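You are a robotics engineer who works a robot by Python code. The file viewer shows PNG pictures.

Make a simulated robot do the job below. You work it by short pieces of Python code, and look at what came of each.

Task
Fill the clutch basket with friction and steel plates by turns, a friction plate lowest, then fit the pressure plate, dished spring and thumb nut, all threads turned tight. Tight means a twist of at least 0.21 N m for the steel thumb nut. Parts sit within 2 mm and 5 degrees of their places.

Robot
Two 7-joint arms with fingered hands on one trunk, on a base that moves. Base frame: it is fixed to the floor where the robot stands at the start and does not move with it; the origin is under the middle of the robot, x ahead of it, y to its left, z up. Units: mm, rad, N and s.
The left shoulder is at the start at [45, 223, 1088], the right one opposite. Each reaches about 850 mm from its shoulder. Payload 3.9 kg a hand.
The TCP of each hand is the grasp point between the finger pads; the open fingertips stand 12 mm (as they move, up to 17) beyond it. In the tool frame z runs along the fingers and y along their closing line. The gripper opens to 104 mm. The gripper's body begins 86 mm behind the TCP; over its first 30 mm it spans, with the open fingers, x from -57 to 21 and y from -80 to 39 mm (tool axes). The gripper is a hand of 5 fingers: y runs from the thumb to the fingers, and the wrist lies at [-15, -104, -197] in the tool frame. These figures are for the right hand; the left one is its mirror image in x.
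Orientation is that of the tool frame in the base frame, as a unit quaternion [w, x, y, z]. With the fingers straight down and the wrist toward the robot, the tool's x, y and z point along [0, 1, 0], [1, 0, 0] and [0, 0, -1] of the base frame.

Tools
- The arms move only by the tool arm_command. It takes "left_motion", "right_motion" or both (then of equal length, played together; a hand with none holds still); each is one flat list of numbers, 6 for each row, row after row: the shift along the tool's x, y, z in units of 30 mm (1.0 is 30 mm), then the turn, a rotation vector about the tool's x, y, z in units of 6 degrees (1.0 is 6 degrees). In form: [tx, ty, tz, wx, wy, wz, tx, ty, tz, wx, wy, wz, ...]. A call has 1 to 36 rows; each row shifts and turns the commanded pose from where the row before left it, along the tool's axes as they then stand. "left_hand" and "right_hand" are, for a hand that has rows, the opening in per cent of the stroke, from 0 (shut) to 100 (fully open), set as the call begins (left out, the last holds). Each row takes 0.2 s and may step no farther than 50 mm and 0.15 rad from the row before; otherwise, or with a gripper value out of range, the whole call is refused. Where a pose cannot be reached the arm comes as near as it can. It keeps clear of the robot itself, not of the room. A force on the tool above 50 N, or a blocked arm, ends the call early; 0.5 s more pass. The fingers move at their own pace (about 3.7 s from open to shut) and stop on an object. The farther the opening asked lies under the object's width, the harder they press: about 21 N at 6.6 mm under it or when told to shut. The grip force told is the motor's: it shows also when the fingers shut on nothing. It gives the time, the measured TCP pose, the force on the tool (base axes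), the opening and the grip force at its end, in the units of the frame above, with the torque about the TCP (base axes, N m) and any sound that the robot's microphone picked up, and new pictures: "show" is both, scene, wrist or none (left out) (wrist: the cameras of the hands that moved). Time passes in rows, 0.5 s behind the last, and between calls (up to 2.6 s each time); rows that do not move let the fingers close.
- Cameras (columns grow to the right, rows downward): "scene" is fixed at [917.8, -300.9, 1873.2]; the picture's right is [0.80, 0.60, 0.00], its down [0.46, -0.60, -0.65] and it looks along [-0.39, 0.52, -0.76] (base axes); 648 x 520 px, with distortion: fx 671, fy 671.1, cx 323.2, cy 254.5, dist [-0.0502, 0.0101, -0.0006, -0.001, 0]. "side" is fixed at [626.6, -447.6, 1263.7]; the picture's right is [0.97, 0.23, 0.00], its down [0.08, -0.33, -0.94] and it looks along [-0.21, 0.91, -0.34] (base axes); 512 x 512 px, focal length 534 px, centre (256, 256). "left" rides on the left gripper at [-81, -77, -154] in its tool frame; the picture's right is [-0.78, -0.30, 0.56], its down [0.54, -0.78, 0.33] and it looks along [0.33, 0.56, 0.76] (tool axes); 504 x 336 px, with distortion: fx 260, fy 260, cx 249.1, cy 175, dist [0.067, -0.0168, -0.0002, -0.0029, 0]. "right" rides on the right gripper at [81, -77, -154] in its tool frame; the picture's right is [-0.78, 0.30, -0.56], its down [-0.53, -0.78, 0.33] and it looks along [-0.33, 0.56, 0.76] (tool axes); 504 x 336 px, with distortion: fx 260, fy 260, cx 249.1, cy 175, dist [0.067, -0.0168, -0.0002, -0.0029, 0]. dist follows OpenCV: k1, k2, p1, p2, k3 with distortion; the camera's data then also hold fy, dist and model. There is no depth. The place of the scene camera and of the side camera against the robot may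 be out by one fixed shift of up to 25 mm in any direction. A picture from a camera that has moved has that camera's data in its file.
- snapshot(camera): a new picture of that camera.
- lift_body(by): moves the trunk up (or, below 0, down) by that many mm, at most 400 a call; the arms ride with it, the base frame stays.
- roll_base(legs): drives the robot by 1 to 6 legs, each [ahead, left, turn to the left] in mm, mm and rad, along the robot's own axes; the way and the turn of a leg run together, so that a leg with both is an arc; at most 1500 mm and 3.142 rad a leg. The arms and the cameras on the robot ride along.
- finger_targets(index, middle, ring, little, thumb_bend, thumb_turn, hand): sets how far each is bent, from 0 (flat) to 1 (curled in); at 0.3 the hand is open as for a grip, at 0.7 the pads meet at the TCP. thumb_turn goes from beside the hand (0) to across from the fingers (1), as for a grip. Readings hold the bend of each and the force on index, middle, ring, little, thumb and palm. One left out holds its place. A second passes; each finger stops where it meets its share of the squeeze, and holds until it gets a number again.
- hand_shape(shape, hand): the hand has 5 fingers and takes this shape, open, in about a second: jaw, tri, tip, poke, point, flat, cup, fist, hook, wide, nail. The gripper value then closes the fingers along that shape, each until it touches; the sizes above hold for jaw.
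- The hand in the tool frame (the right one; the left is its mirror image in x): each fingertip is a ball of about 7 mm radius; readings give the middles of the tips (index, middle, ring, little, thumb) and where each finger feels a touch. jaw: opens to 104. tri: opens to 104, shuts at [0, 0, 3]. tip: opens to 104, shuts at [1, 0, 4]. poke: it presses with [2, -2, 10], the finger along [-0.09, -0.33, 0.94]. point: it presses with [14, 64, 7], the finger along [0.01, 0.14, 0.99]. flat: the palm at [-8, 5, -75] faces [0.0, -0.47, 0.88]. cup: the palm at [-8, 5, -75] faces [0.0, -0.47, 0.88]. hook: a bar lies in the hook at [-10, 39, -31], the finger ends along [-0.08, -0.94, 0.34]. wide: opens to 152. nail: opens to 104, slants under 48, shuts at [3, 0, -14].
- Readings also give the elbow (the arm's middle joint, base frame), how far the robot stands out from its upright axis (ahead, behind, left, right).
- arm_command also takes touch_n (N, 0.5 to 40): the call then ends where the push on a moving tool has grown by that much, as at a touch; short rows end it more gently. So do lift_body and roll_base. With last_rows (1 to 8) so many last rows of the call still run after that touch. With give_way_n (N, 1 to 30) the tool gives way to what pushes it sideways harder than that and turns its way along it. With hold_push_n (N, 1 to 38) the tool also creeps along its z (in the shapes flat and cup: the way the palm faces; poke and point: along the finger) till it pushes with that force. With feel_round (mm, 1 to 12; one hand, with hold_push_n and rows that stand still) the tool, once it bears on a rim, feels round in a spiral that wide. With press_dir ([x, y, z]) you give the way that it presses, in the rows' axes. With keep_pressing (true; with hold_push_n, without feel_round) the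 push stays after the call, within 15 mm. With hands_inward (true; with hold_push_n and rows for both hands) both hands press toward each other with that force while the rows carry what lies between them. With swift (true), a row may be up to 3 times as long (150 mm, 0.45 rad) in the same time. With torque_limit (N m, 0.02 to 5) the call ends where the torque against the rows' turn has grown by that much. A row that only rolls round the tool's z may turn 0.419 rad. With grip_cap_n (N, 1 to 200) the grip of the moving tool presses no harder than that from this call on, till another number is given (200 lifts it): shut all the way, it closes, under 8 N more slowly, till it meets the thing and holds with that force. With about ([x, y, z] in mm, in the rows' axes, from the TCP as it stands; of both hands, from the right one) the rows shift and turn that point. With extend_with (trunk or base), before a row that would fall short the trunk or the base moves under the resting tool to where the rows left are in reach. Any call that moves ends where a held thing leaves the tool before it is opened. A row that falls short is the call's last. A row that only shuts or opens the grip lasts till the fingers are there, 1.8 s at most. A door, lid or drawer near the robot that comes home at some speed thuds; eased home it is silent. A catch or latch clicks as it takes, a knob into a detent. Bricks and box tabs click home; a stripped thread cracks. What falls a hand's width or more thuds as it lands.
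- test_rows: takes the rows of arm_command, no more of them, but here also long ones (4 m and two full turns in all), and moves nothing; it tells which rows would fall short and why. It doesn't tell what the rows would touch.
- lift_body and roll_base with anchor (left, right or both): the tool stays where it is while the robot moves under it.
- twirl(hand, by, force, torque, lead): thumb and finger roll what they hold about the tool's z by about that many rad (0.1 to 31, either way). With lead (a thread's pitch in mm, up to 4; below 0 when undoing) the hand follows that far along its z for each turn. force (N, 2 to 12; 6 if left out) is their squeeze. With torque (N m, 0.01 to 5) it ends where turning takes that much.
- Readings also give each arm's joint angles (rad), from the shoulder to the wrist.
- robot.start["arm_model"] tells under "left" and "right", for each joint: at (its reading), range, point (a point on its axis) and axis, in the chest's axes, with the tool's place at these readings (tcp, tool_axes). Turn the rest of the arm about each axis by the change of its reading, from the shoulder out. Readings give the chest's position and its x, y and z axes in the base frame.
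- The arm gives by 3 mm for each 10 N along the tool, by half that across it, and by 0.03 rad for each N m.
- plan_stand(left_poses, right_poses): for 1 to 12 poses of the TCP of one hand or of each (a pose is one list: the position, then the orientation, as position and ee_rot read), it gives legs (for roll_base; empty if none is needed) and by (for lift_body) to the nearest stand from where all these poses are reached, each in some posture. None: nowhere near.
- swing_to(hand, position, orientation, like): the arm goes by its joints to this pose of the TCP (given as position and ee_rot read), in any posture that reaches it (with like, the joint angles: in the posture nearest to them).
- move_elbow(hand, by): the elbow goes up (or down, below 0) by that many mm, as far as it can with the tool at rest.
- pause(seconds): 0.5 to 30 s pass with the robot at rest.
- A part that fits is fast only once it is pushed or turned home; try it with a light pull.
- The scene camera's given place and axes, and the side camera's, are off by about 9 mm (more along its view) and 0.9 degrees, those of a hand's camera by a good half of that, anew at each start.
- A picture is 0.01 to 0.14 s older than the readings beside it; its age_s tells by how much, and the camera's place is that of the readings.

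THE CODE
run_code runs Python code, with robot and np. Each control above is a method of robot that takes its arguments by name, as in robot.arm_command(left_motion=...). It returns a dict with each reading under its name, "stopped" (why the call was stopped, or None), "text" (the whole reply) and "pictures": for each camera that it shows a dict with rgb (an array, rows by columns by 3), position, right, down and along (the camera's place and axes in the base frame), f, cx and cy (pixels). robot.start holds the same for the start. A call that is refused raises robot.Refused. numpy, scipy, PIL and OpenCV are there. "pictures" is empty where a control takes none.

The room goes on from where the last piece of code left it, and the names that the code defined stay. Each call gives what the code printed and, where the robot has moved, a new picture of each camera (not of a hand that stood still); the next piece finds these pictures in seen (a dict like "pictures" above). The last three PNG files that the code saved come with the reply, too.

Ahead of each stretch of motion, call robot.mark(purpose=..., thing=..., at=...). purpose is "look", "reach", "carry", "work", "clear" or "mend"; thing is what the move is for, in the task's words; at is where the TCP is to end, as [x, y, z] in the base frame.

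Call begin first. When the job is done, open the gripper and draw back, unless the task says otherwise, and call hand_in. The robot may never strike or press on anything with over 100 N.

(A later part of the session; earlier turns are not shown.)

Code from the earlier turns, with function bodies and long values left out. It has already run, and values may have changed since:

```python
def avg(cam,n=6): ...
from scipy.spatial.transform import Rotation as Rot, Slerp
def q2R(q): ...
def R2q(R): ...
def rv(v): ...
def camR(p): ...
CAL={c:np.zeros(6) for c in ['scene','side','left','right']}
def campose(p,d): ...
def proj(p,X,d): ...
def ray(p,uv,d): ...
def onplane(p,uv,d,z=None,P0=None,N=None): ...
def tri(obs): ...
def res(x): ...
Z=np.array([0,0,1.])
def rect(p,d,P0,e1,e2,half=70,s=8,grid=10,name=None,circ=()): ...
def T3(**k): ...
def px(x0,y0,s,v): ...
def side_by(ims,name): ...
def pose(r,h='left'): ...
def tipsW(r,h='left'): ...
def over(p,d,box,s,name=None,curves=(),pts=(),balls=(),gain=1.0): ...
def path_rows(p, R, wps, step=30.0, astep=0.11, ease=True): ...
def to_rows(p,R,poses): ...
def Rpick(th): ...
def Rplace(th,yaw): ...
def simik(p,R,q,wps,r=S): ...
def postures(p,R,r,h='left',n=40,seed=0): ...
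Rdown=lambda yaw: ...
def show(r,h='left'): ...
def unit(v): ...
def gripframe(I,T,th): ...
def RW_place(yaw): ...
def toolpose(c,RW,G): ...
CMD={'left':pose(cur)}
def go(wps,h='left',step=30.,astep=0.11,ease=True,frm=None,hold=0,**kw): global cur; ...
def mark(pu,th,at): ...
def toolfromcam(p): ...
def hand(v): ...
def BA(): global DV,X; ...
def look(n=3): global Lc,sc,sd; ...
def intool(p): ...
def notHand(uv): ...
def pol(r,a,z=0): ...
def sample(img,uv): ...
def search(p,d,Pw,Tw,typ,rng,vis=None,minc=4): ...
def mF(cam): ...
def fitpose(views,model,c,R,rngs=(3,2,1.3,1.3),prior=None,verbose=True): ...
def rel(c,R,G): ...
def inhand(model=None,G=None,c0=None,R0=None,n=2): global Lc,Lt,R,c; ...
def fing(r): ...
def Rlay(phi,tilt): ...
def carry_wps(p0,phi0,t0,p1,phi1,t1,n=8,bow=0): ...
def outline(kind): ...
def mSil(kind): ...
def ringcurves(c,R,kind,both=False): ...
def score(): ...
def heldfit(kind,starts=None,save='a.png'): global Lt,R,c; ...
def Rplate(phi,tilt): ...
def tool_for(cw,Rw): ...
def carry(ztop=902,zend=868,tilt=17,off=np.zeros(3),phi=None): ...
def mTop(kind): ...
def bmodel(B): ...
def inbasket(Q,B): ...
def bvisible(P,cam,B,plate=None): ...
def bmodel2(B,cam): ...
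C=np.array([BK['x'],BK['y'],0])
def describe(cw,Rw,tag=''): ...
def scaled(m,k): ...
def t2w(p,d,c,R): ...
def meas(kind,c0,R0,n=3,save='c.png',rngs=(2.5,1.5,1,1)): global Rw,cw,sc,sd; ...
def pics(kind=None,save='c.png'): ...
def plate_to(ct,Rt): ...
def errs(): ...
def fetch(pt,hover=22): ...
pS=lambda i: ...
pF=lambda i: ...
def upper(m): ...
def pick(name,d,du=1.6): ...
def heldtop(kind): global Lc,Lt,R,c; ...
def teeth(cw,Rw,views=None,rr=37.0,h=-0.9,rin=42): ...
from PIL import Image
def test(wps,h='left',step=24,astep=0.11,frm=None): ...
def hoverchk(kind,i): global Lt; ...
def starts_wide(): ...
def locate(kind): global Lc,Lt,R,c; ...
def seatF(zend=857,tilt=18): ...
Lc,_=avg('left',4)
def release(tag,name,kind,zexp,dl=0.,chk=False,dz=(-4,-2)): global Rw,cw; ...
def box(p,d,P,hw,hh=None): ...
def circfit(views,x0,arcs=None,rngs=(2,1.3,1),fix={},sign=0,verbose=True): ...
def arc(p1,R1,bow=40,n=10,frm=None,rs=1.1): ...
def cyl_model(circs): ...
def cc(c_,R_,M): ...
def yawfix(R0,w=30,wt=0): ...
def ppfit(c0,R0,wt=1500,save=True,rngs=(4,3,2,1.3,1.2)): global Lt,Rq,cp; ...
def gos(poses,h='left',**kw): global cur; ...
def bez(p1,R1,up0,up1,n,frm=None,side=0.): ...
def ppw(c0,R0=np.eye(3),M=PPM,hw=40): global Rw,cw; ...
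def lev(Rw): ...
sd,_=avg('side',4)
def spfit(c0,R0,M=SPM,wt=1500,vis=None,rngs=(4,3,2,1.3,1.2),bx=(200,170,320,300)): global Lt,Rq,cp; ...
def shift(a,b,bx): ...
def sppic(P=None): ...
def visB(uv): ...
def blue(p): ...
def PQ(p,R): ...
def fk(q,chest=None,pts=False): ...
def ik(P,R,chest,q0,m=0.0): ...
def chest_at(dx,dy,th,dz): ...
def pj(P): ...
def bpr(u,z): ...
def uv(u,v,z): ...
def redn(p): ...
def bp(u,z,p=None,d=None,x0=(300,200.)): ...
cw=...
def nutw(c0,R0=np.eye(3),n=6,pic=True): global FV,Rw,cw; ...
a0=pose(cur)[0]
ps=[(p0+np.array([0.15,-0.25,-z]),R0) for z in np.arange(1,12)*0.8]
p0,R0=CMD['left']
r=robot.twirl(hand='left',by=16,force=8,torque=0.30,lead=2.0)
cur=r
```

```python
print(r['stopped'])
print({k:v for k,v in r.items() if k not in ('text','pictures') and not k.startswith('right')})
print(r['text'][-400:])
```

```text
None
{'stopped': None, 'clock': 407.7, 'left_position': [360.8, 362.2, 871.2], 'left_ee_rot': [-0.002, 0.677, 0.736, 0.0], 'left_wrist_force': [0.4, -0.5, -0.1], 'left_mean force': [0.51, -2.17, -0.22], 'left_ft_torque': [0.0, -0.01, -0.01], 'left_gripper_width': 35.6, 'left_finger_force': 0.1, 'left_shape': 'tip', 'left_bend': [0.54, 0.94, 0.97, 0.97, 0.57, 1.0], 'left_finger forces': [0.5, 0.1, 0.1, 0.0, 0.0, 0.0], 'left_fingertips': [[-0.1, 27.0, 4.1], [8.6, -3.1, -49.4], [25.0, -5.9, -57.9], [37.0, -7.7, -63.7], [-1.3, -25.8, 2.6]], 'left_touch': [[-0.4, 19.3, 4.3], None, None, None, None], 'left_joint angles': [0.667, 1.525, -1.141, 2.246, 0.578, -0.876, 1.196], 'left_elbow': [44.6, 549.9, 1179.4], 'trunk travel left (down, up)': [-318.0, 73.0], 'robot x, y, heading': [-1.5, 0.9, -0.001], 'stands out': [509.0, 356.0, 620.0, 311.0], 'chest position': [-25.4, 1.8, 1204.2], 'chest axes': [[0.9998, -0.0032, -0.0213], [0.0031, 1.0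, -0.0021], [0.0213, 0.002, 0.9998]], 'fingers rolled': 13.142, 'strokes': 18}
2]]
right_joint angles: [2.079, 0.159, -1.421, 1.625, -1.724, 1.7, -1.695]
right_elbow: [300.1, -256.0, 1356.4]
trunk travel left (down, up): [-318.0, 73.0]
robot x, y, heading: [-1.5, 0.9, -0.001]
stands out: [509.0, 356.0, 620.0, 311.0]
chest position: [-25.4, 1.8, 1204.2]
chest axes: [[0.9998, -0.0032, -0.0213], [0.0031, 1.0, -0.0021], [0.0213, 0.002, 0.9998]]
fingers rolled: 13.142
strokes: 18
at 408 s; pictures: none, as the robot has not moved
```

```python
def nut_tool(g,zt=None):
    a,Ra=pose(cur); WV=[(Lc,CAL['left'])]
    zz=871.9 if zt is None else zt
    o=circfit(WV,[*(a+Ra@np.array([g[0],g[1],0]))[:2],zz,16],fix={2:zz},rngs=(3,2,1.3,1),arcs='far')
    hh=circfit(WV,[*o[:3],5.05],fix={2:zz,3:5.05},sign=1,rngs=(1.5,1.2,1),arcs='near')
    print('nut in tool',Ra.T@(o[:3]-a),Ra.T@(hh[:3]-a))
    over(Lc,CAL['left'],(195,172,307,284),8,'a.png',curves=[o[:3]+pol(16,np.arange(0,361,10.)),o[:3]+pol(5,np.arange(0,361,10.))],gain=2)
    return Ra.T@(o[:3]-a)
nt=nut_tool((2.5,4))
for yaw in (45,55):
    test([(np.array([364.0,364.0,871.2]),Rdown(yaw)),(np.array([364.0,364.0,871.2]),Rdown(-5))])
```

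```text
circ [365.73 366.34 871.9   16.18] [29] 0.2
   circ [365.63 365.99 871.9    5.06] [28] 0.05
nut in tool [ 3.721  5.258 -0.703] [ 3.377  5.126 -0.704]
every row is in reach
left fingertips at the last pose, as now bent (base frame): [[390.0, 360.0, 868.0], [361.0, 372.0, 921.0], [360.0, 388.0, 930.0], [360.0, 400.0, 936.0], [338.0, 364.0, 869.0]]
every row is in reach
left fingertips at the last pose, as now bent (base frame): [[390.0, 360.0, 868.0], [361.0, 372.0, 921.0], [360.0, 388.0, 930.0], [360.0, 400.0, 936.0], [338.0, 364.0, 869.0]]
at 408 s; pictures: scene, side, a.png
```

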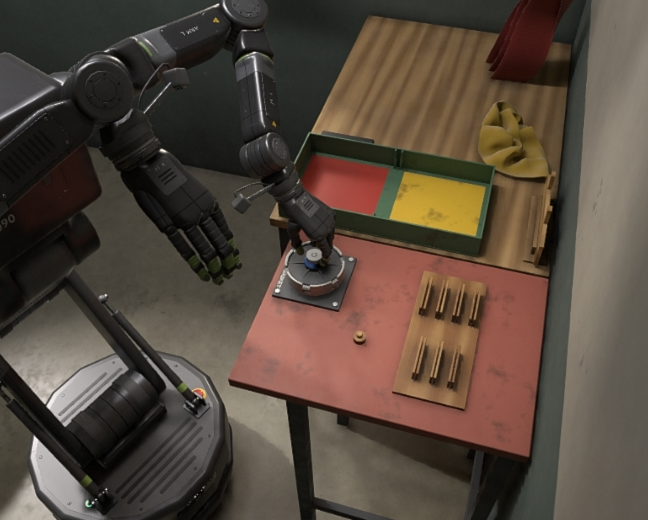

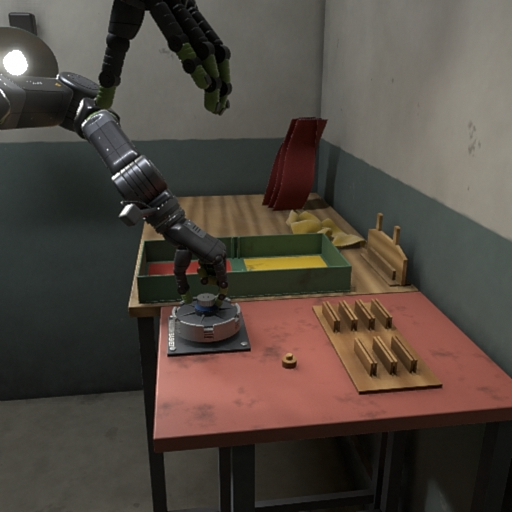

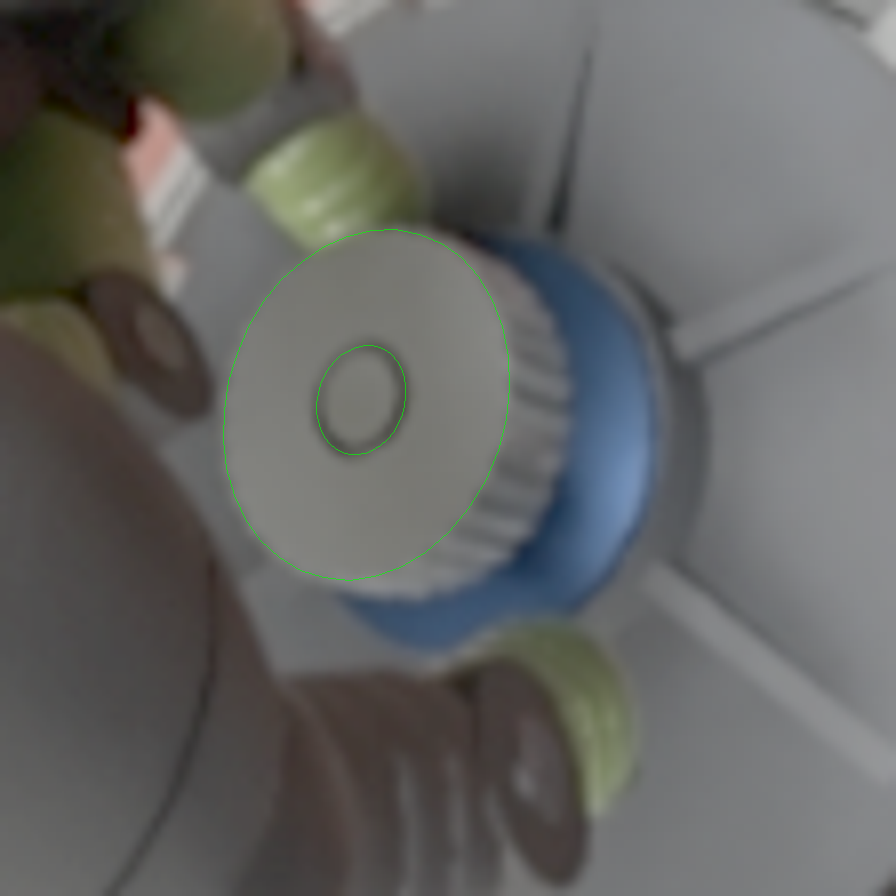

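```python
p0,R0=CMD['left']
p1=p0+R0@np.array([3.2,3.7,0]); 
mark('work','thumb nut',p1)
ps=[(p0+0.6*(p1-p0),Rdown(5)),(p1,Rdown(8))]+[(p1,Rdown(y)) for y in (14,21,28,35,40,42)]
r=gos(ps,left_hand=41); fing(r)
look(5); nt=nut_tool((0.3,1.5))
```

```text
t 409.8 stop None pos [363.7 364.  873. ] err [-0.52  -1.697  1.801] deg [-0.1   0.05  0.35] F [0.9, -0.8, -0.4] elbow [86.2, 532.8, 1131.4]
  * left joints allow a turn about the tool's z of [1.047, -1.396]
  w 39.8 ff [0.1, 0.0, 0.1, 0.1, 0.0, 0.1] tips [[0.2, 28.2, 4.0], [8.9, -3.8, -47.3], [0.1, -29.3, 3.3]] touch None tq [0.04, 0.03, -0.01]
   circ [365.67 366.08 871.9   15.94] [31] 0.15
   circ [365.89 365.67 871.9    5.04] [25] 0.1
nut in tool [0.215 2.861 1.095] [-0.237  2.745  1.095]
at 410 s; pictures: scene, left, side, a.png
```

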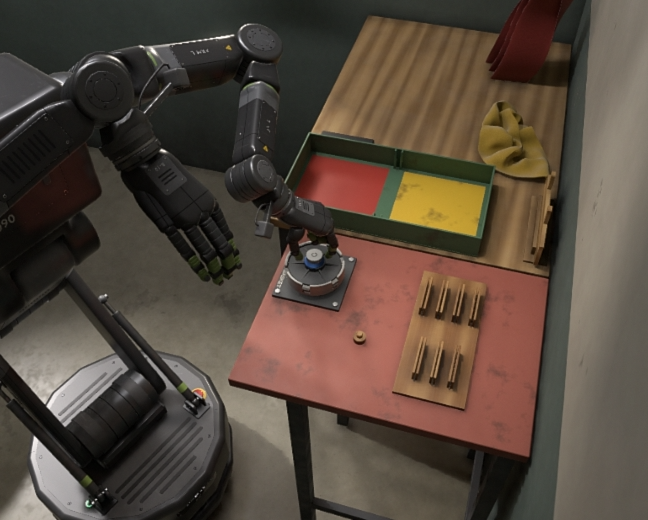

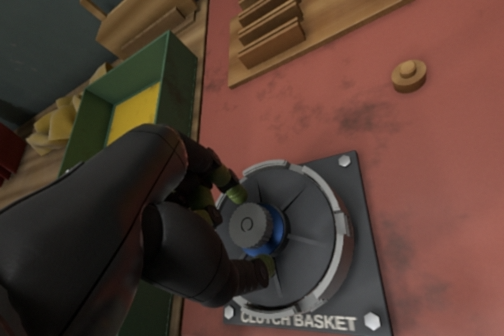

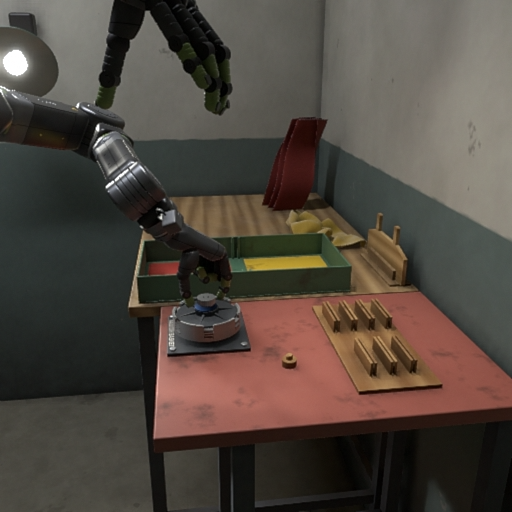

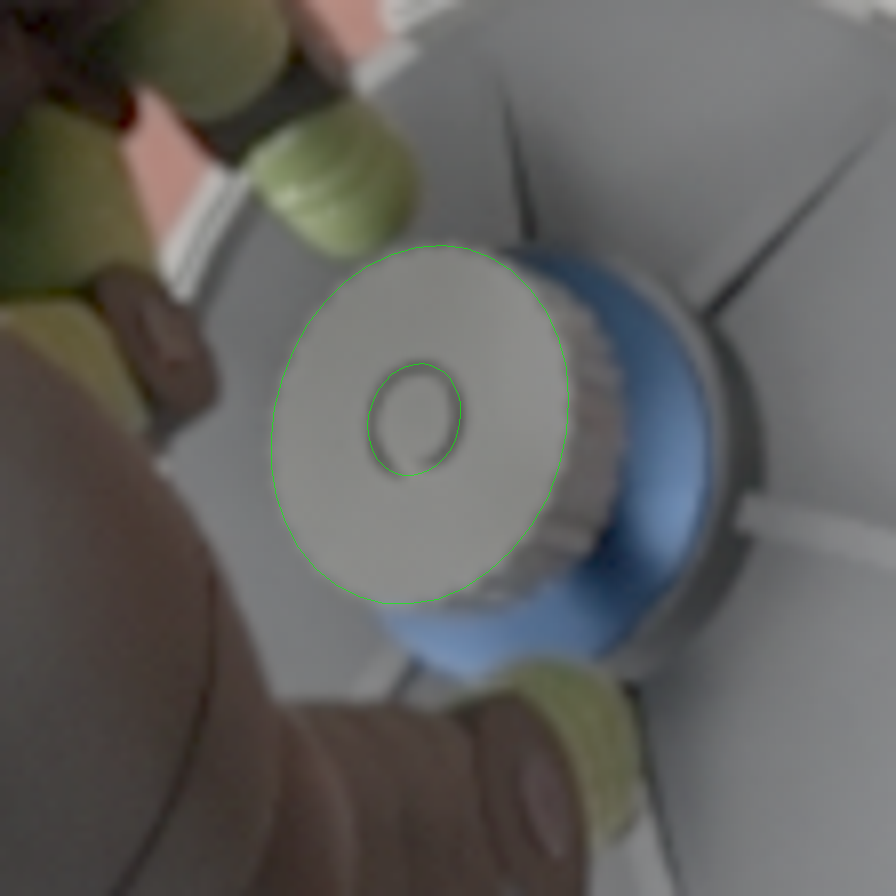

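```python
p0,R0=CMD['left']
p1=p0+R0@np.array([-0.3,0.9,1.2])
r=gos([(p1,R0)]*4,left_hand=0); fing(r)
print(r['left_finger_force'],r['left_wrist_force'])
nutw(cw,n=5); nt=nut_tool((0.3,1.5)); L0=Lc
```

```text
t 411.0 stop None pos [363.3 366.  868.9] err [-1.79  -0.077 -1.099] deg [-0.06  0.15  0.46] F [-0.02, 0.74, 0.29] elbow [85.4, 533.3, 1128.6]
  * left joints allow a turn about the tool's z of [1.047, -1.396]
  w 26.3 ff [19.7, 0.0, 0.0, 0.0, 19.2, 0.1] tips [[-5.1, 20.2, 3.2], [8.7, -3.2, -52.4], [-1.7, -20.0, 3.0]] touch [[-5.1, 15.7, 4.2], None, None, None, [-0.6, -14.9, 3.6]] tq [0.02, 0.0, 0.17]
20.7 [-1.8, 2.9, -0.7]
  n [84, 79] med res px 0.12
nut [ -0.14   0.15 871.34] tilt [0.87 0.2  0.  ]
   circ [365.19 365.62 871.9   16.05] [29] 0.16
   circ [365.4  365.34 871.9    5.05] [26] 0.09
nut in tool [-1.549  1.13  -3.005] [-1.9    1.101 -3.005]
at 411 s; pictures: scene, left, side, c.png, a.png
```

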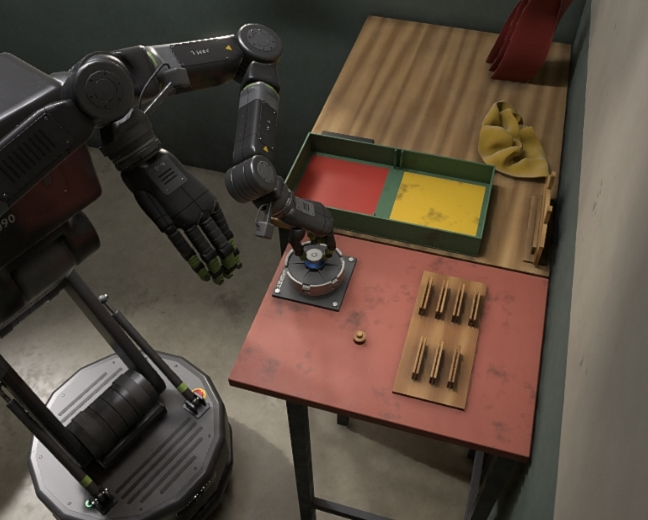

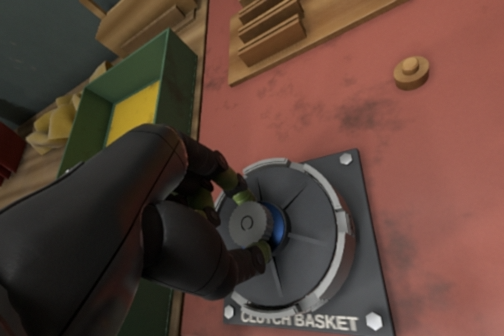

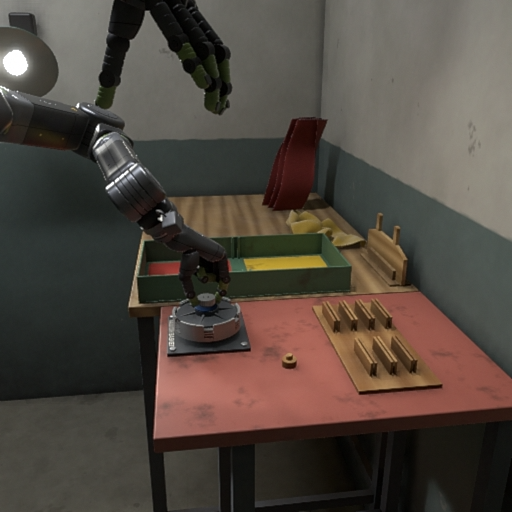

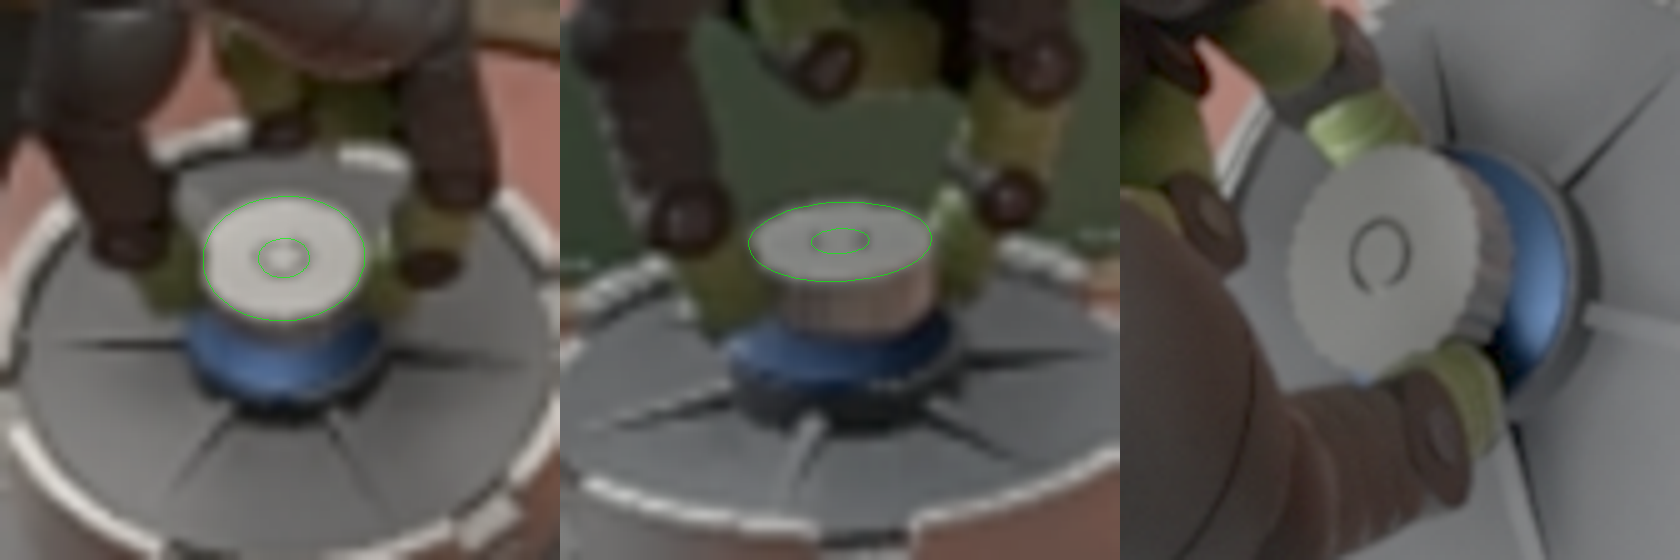

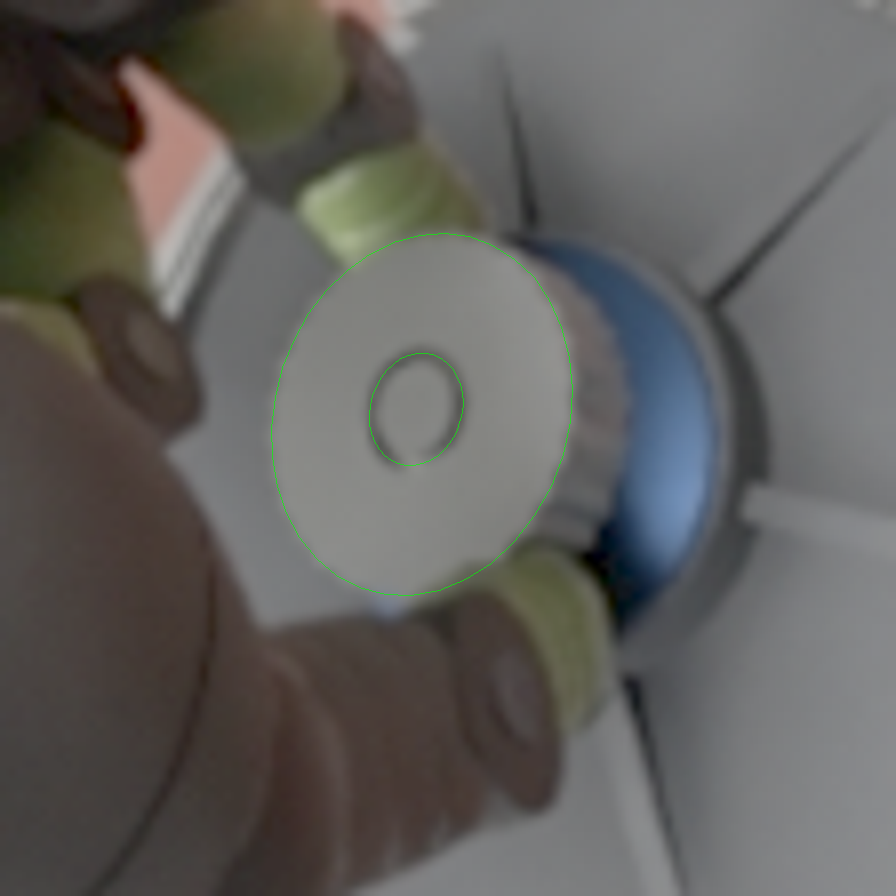

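```python
p0,R0=CMD['left']
ax=p0+R0@np.array([-0.7,0.4,0])
def turn_ps(degs):
    out=[]
    for d in degs:
        Q=Rot.from_rotvec([0,0,-np.radians(d)]).as_matrix(); out.append((ax+Q@(p0-ax),Q@R0))
    return out
mark('work','thumb nut',p0)
r=gos(turn_ps(np.arange(1,11)*2.0),torque_limit=0.14); fing(r)
a,Ra=pose(r); print('turned',np.degrees(Rot.from_matrix(Ra@R0.T).as_rotvec()))
nutw(cw,n=5); nt=nut_tool((-1,1.3))
```

```text
t 413.5 stop None pos [366.2 363.3 869.4] err [ 0.978 -3.023 -0.599] deg [-0.19  0.13  0.17] F [0.7, -2.8, 0.0] elbow [60.7, 543.4, 1155.1]
  * left joints allow a turn about the tool's z of [0.698, -1.745]
  w 22.9 ff [19.5, 0.0, 0.0, 0.0, 19.0, 0.0] tips [[-4.2, 18.0, 3.8], [8.8, -1.6, -58.2], [-5.8, -19.0, 2.9]] touch [[-2.5, 15.1, 3.6], None, None, None, [-4.4, -14.4, 3.1]] tq [-0.02, 0.03, -0.04]
turned [ -0.21    0.094 -19.825]
  n [83, 80] med res px 0.19
nut [  0.16   0.08 871.5 ] tilt [0.87 0.2  0.  ]
   circ [367.32 363.52 871.9   16.92] [11] 0.27
   circ [365.04 365.59 871.9    5.04] [25] 0.11
nut in tool [-0.221  1.11  -2.503] [ 2.551 -0.215 -2.505]
at 414 s; pictures: scene, left, side, c.png, a.png
```

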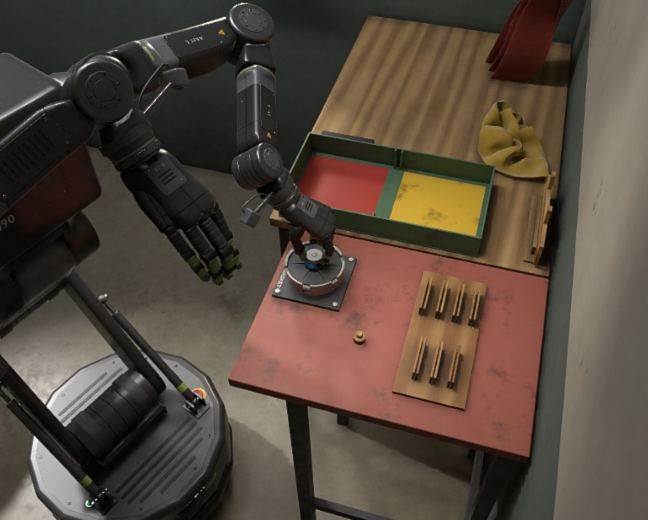

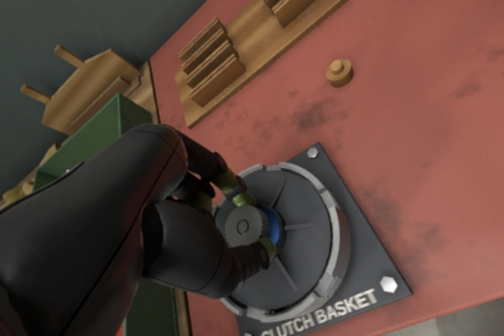

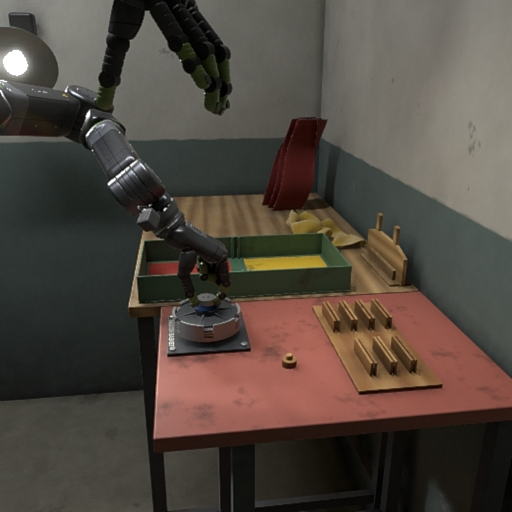

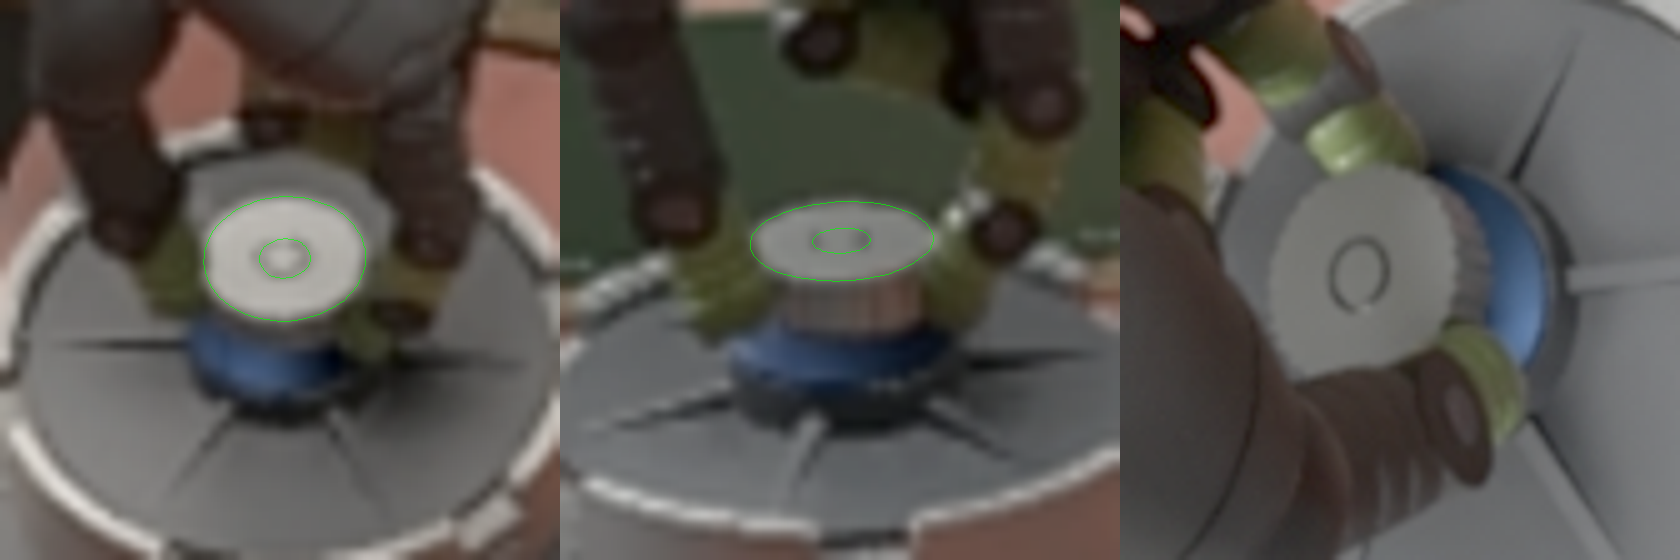

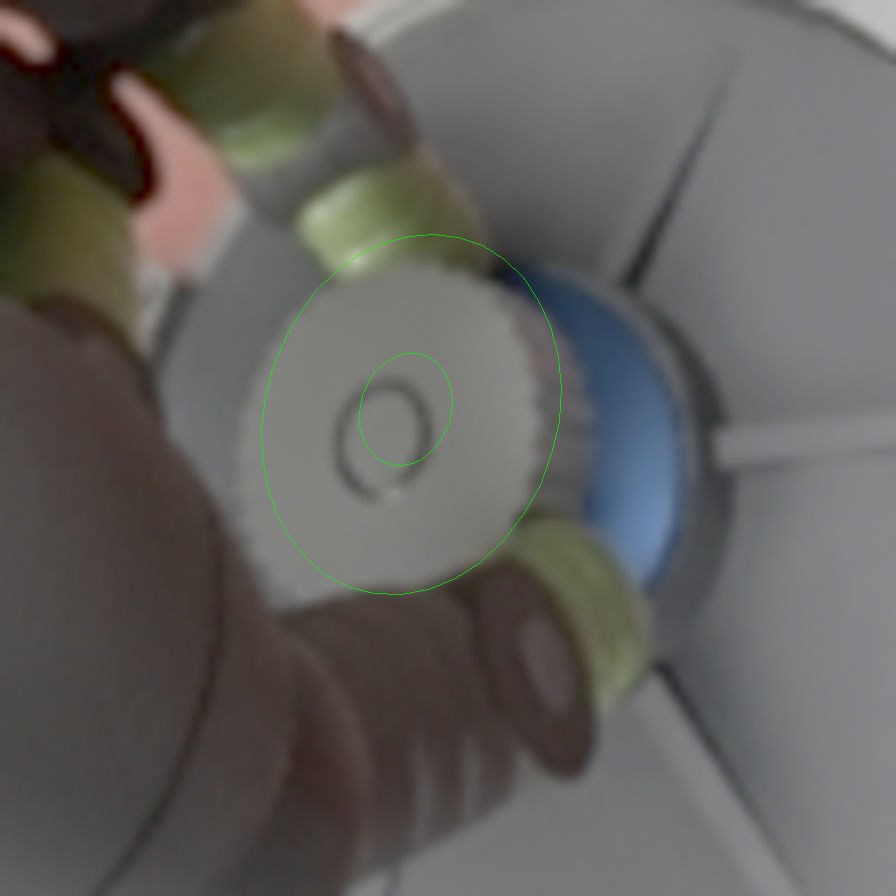

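```python
import matplotlib
```

```text
Traceback (most recent call last):
  File "code166", line 1, in <module>
    import matplotlib
ModuleNotFoundError: No module named 'matplotlib'
at 414 s; pictures: none, as the robot has not moved
```

```python
look(10); L1=Lc; sd1=sd
def unwrap(p,c0):
    W=[(p,CAL['left'])]
    hh=circfit(W,[c0[0],c0[1],871.9,5.05],fix={2:871.9,3:5.05},sign=1,rngs=(1.5,1.2,1),arcs='near',verbose=False)
    o=circfit(W,[*hh[:3],16],fix={2:871.9},rngs=(1.3,1,1),verbose=True)
    az=np.arange(0,360,0.25); rr=np.arange(13,20,0.05)
    P=o[:3]+rr[:,None,None]*pol(1,az)[None]
    top=sample(p['f64'],proj(p,P.reshape(-1,3),CAL['left']).reshape(len(rr),len(az),2))
    zz=np.arange(1,-12,-0.1); P=o[:3]+pol(16,az)[None]+zz[:,None,None]*Z
    sid=sample(p['f64'],proj(p,P.reshape(-1,3),CAL['left']).reshape(len(zz),len(az),2))
    return top,sid
t0,s0=unwrap(L0,(365.4,365.3)); t1,s1=unwrap(L1,(365.0,365.6))
Image.fromarray(np.clip(np.vstack([t0,t1,s0,s1])*2.6,0,255).astype(np.uint8)).save('a.png')
```

```text
circ [365.19 365.55 871.9   16.12] [51] 0.19
   circ [365.03 365.91 871.9   16.07] [43] 0.19
at 414 s; pictures: a.png
```

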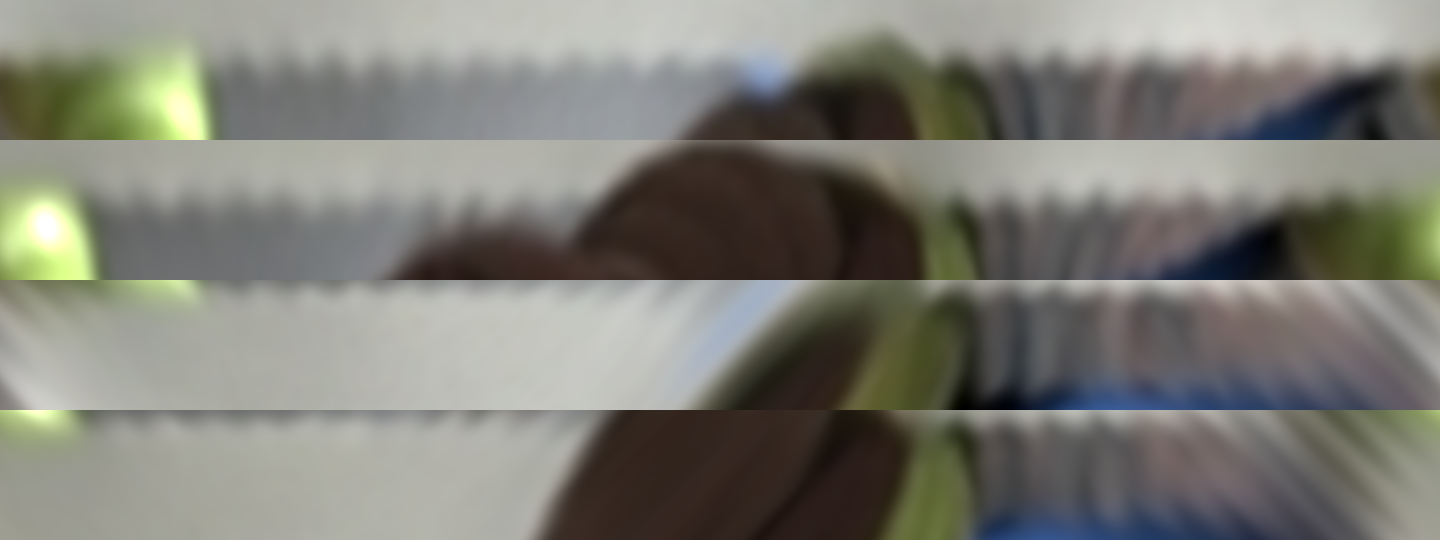

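```python
def phase(p,c0=(365.2,365.7),ret=False):
    W=[(p,CAL['left'])]
    hh=circfit(W,[c0[0],c0[1],871.9,5.05],fix={2:871.9,3:5.05},sign=1,rngs=(2.5,1.5,1.2,1),arcs='near',verbose=False)
    o=circfit(W,[*hh[:3],16],fix={2:871.9},rngs=(1.3,1,1),verbose=False)
    az=np.arange(0,360,0.25); P=o[:3]+np.arange(15.7,16.5,0.1)[:,None,None]*pol(1,az)[None]
    I=sample(p['f64'],proj(p,P.reshape(-1,3),CAL['left']).reshape(-1,len(az),2)).mean((0,2))
    from scipy.ndimage import uniform_filter1d as uf
    I=np.clip(I-uf(I,46,mode='wrap'),-3,3)
    cs={n:(I*np.exp(-1j*n*np.radians(az))).mean() for n in range(28,35)}
    print({n:round(abs(c),2) for n,c in cs.items()})
    n=max(cs,key=lambda k:abs(cs[k])); print('teeth',n,'tooth at deg',round((-np.degrees(np.angle(cs[n]))/n)%(360/n),2),'centre',o.round(2))
    return o
phase(L0); phase(L1)
def ntool():
    o=phase(Lc); a,Ra=pose(cur); t=Ra.T@(o[:3]-a); print('nut in tool',t.round(2))
    over(Lc,CAL['left'],(195,172,307,284),8,'a.png',curves=[o[:3]+pol(16,np.arange(0,361,10.))],gain=2); return t
p0,R0=CMD['left']
p1=np.array([364.9,365.3,870.6])
mark('work','thumb nut',p1)
ps=[(p0,R0)]*3+[(p0+0.5*(p1-p0),Rdown(25))]+[(p1,Rdown(y)) for y in (30,34,35)]
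r=gos(ps,left_hand=40); fing(r)
look(8); nt=ntool()
```

```text
{28: np.float64(0.3), 29: np.float64(0.18), 30: np.float64(1.09), 31: np.float64(0.11), 32: np.float64(0.35), 33: np.float64(0.07), 34: np.float64(0.24)}
teeth 30 tooth at deg 5.53 centre [365.19 365.56 871.9   16.11]
{28: np.float64(0.24), 29: np.float64(0.22), 30: np.float64(0.91), 31: np.float64(0.11), 32: np.float64(0.53), 33: np.float64(0.12), 34: np.float64(0.14)}
teeth 30 tooth at deg 4.74 centre [365.03 365.91 871.9   16.06]
t 416.3 stop None pos [365.  363.1 869.5] err [ 0.1 -2.2 -1.1] deg [-0.05 -0.1   0.23] F [-0.7, -0.2, 0.5] elbow [74.6, 536.7, 1137.9]
  * left joints allow a turn about the tool's z of [0.873, -1.396]
  w 40.0 ff [0.0, 0.0, 0.0, 0.1, 0.1, 0.0] tips [[0.0, 27.6, 4.7], [8.7, -4.2, -48.4], [-0.6, -29.4, 2.9]] touch None tq [0.01, -0.03, 0.06]
{28: np.float64(0.07), 29: np.float64(0.27), 30: np.float64(1.21), 31: np.float64(0.25), 32: np.float64(0.27), 33: np.float64(0.11), 34: np.float64(0.09)}
teeth 30 tooth at deg 4.86 centre [364.91 367.14 871.9   16.1 ]
nut in tool [ 3.35  2.25 -2.4 ]
at 416 s; pictures: scene, left, side, a.png
```

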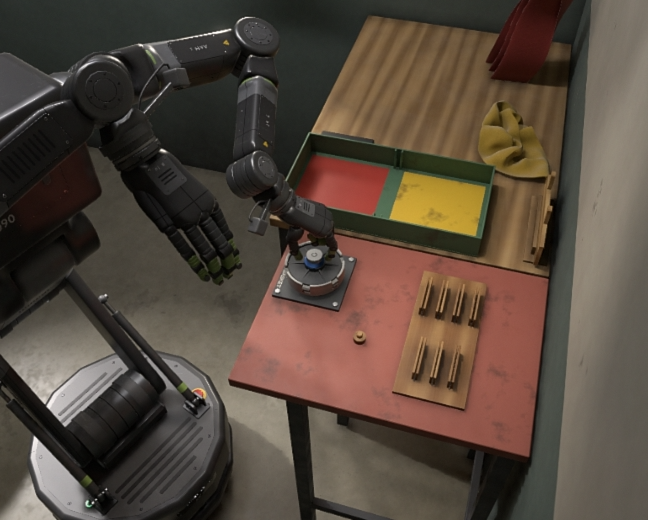

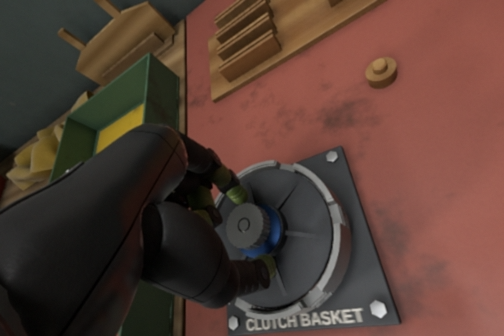

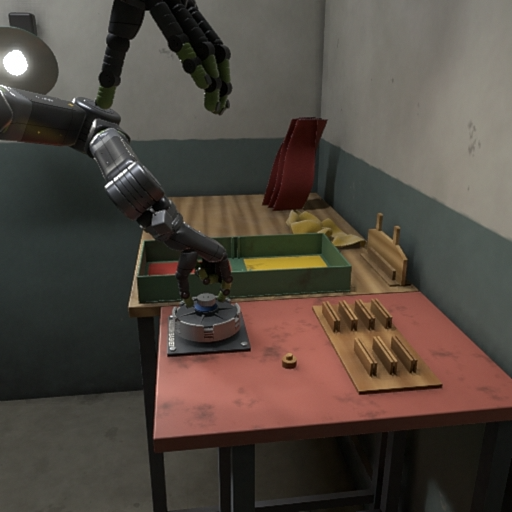

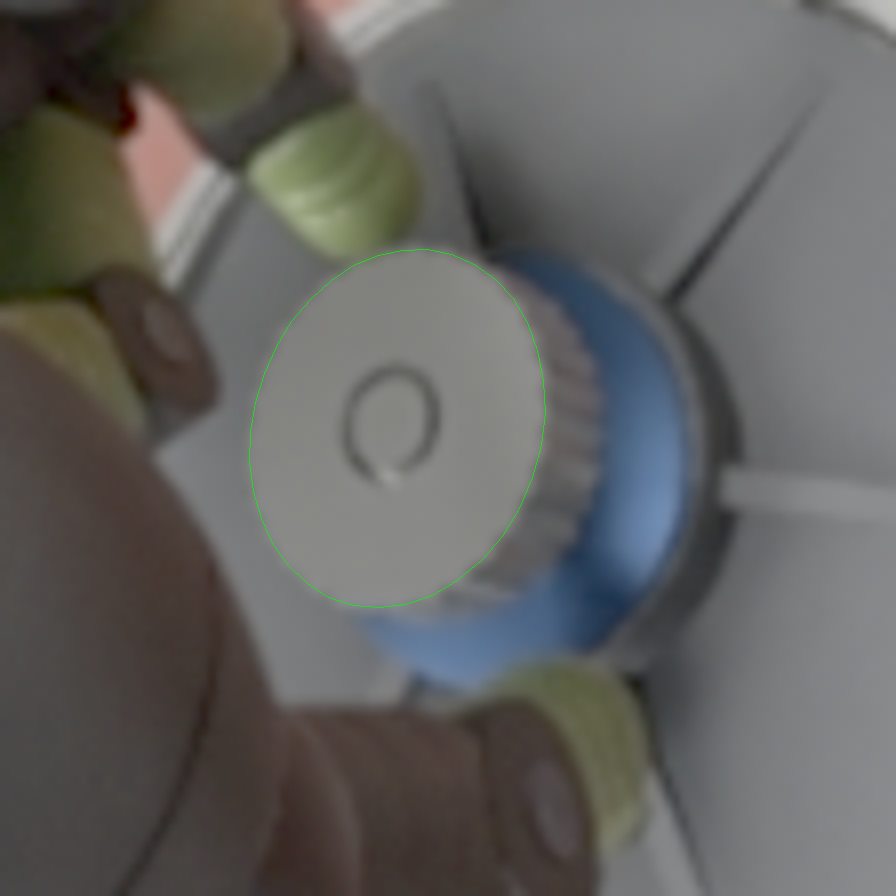

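```python
L2=Lc
mark('work','thumb nut',CMD['left'][0])
r=robot.twirl(hand='left',by=1.8,force=12,torque=0.26,lead=1.0); cur=r
print({k:v for k,v in r.items() if k not in ('text','pictures') and not k.startswith('right') and 'chest' not in k})
CMD['left']=pose(r); print('yaw',np.degrees(np.arctan2(*CMD['left'][1][[1,0],1])))
nutw(cw,n=8); nt=ntool()
```

```text
{'stopped': None, 'clock': 431.4, 'left_position': [364.4, 363.7, 872.8], 'left_ee_rot': [0.001, 0.462, 0.887, -0.001], 'left_wrist_force': [0.4, 0.8, 0.3], 'left_mean force': [1.38, 1.15, 0.12], 'left_ft_torque': [0.01, -0.02, -0.02], 'left_gripper_width': 30.9, 'left_finger_force': 0.2, 'left_shape': 'tip', 'left_bend': [0.55, 0.96, 0.97, 0.98, 0.58, 1.0], 'left_finger forces': [0.0, 0.0, 0.0, 0.0, 0.1, 0.1], 'left_fingertips': [[0.5, 25.3, 4.9], [8.4, -2.8, -51.0], [24.6, -5.3, -59.1], [37.2, -6.9, -64.3], [0.6, -25.3, 2.9]], 'left_joint angles': [0.654, 1.349, -1.07, 2.274, 0.496, -1.391, 1.658], 'left_elbow': [77.7, 537.4, 1138.5], 'trunk travel left (down, up)': [-318.0, 73.0], 'robot x, y, heading': [-1.5, 0.8, -0.001], 'stands out': [509.0, 356.0, 612.0, 311.0], 'fingers rolled': 1.78, 'strokes': 6}
yaw 34.9738119562305
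  n [84, 79] med res px 0.11
nut [ -0.04   0.01 871.45] tilt [ 0.82 -0.09 -0.  ]
{28: np.float64(0.23), 29: np.float64(0.34), 30: np.float64(1.15), 31: np.float64(0.2), 32: np.float64(0.1), 33: np.float64(0.16), 34: np.float64(0.03)}
teeth 30 tooth at deg 4.49 centre [366.18 365.21 871.9   16.03]
nut in tool [0.22 2.32 0.9 ]
at 431 s; pictures: scene, left, side, c.png, a.png
```

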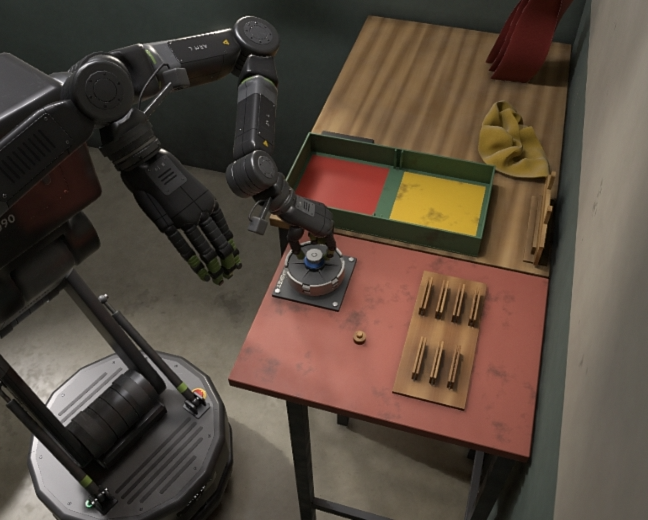

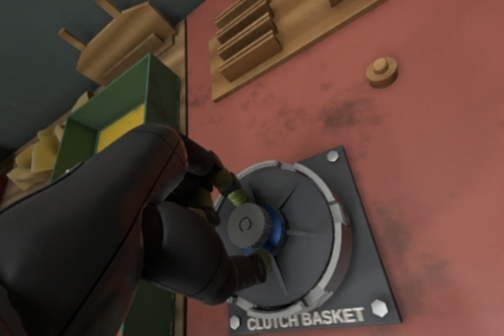

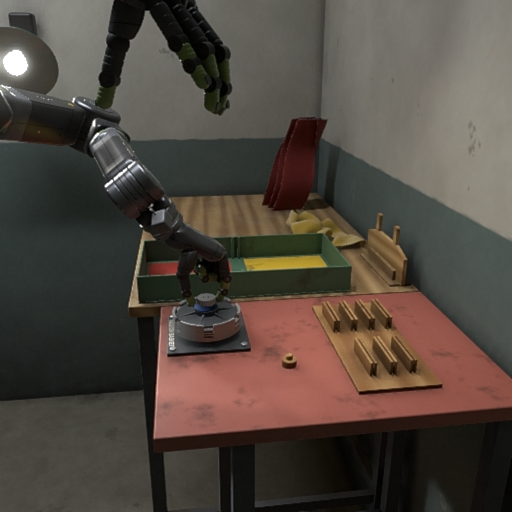

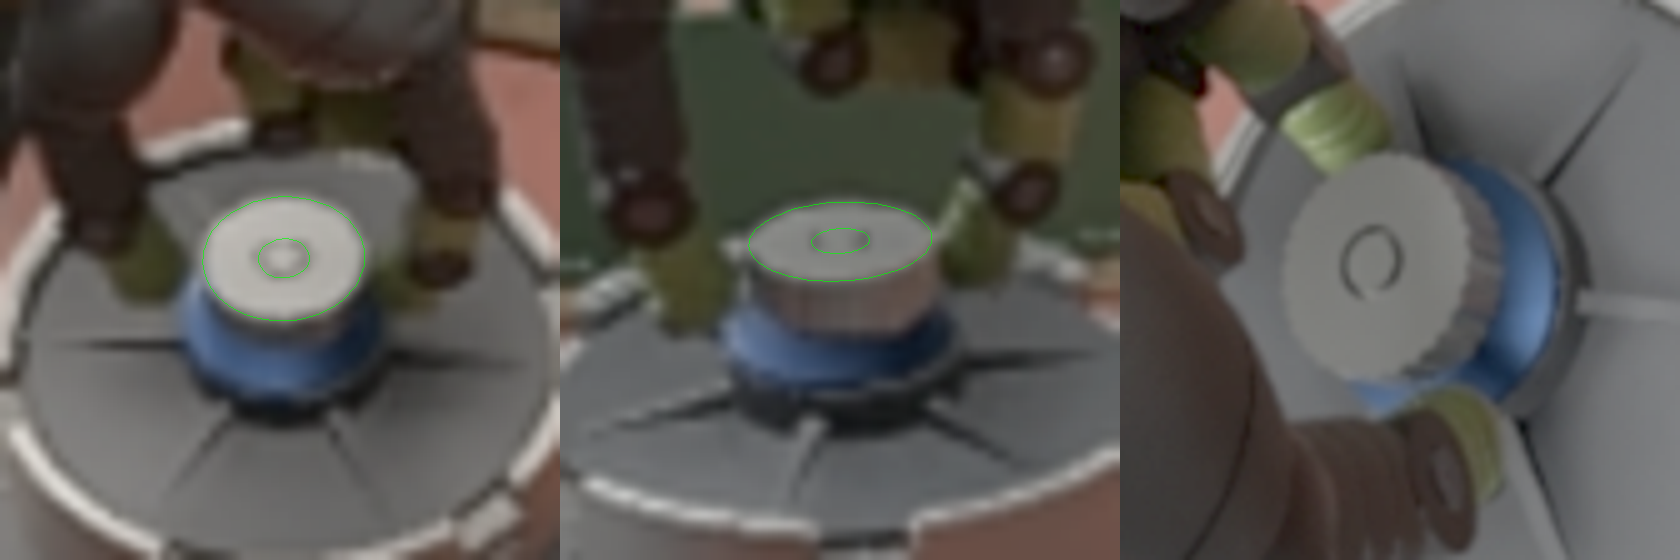

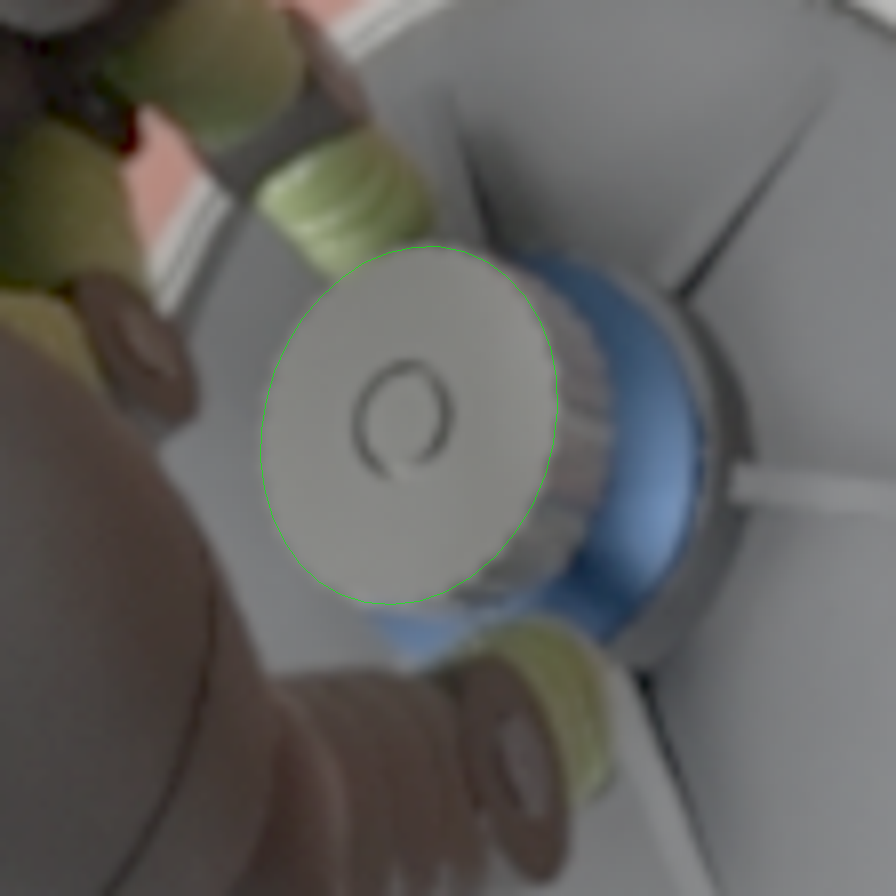

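```python
L3=Lc
t2,s2=unwrap(L2,(364.9,367.1)); t3,s3=unwrap(L3,(366.2,365.2))
Image.fromarray(np.clip(np.vstack([t0,t1,t2,t3,s0,s1,s2,s3])*2.6,0,255).astype(np.uint8)).save('a.png')
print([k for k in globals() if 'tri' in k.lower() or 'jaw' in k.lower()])
s=robot.snapshot(camera='left'); print([k for k in s])
```

```text
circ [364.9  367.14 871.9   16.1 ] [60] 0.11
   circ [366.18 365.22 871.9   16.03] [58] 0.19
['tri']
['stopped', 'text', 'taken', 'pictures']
at 431 s; pictures: a.png
```

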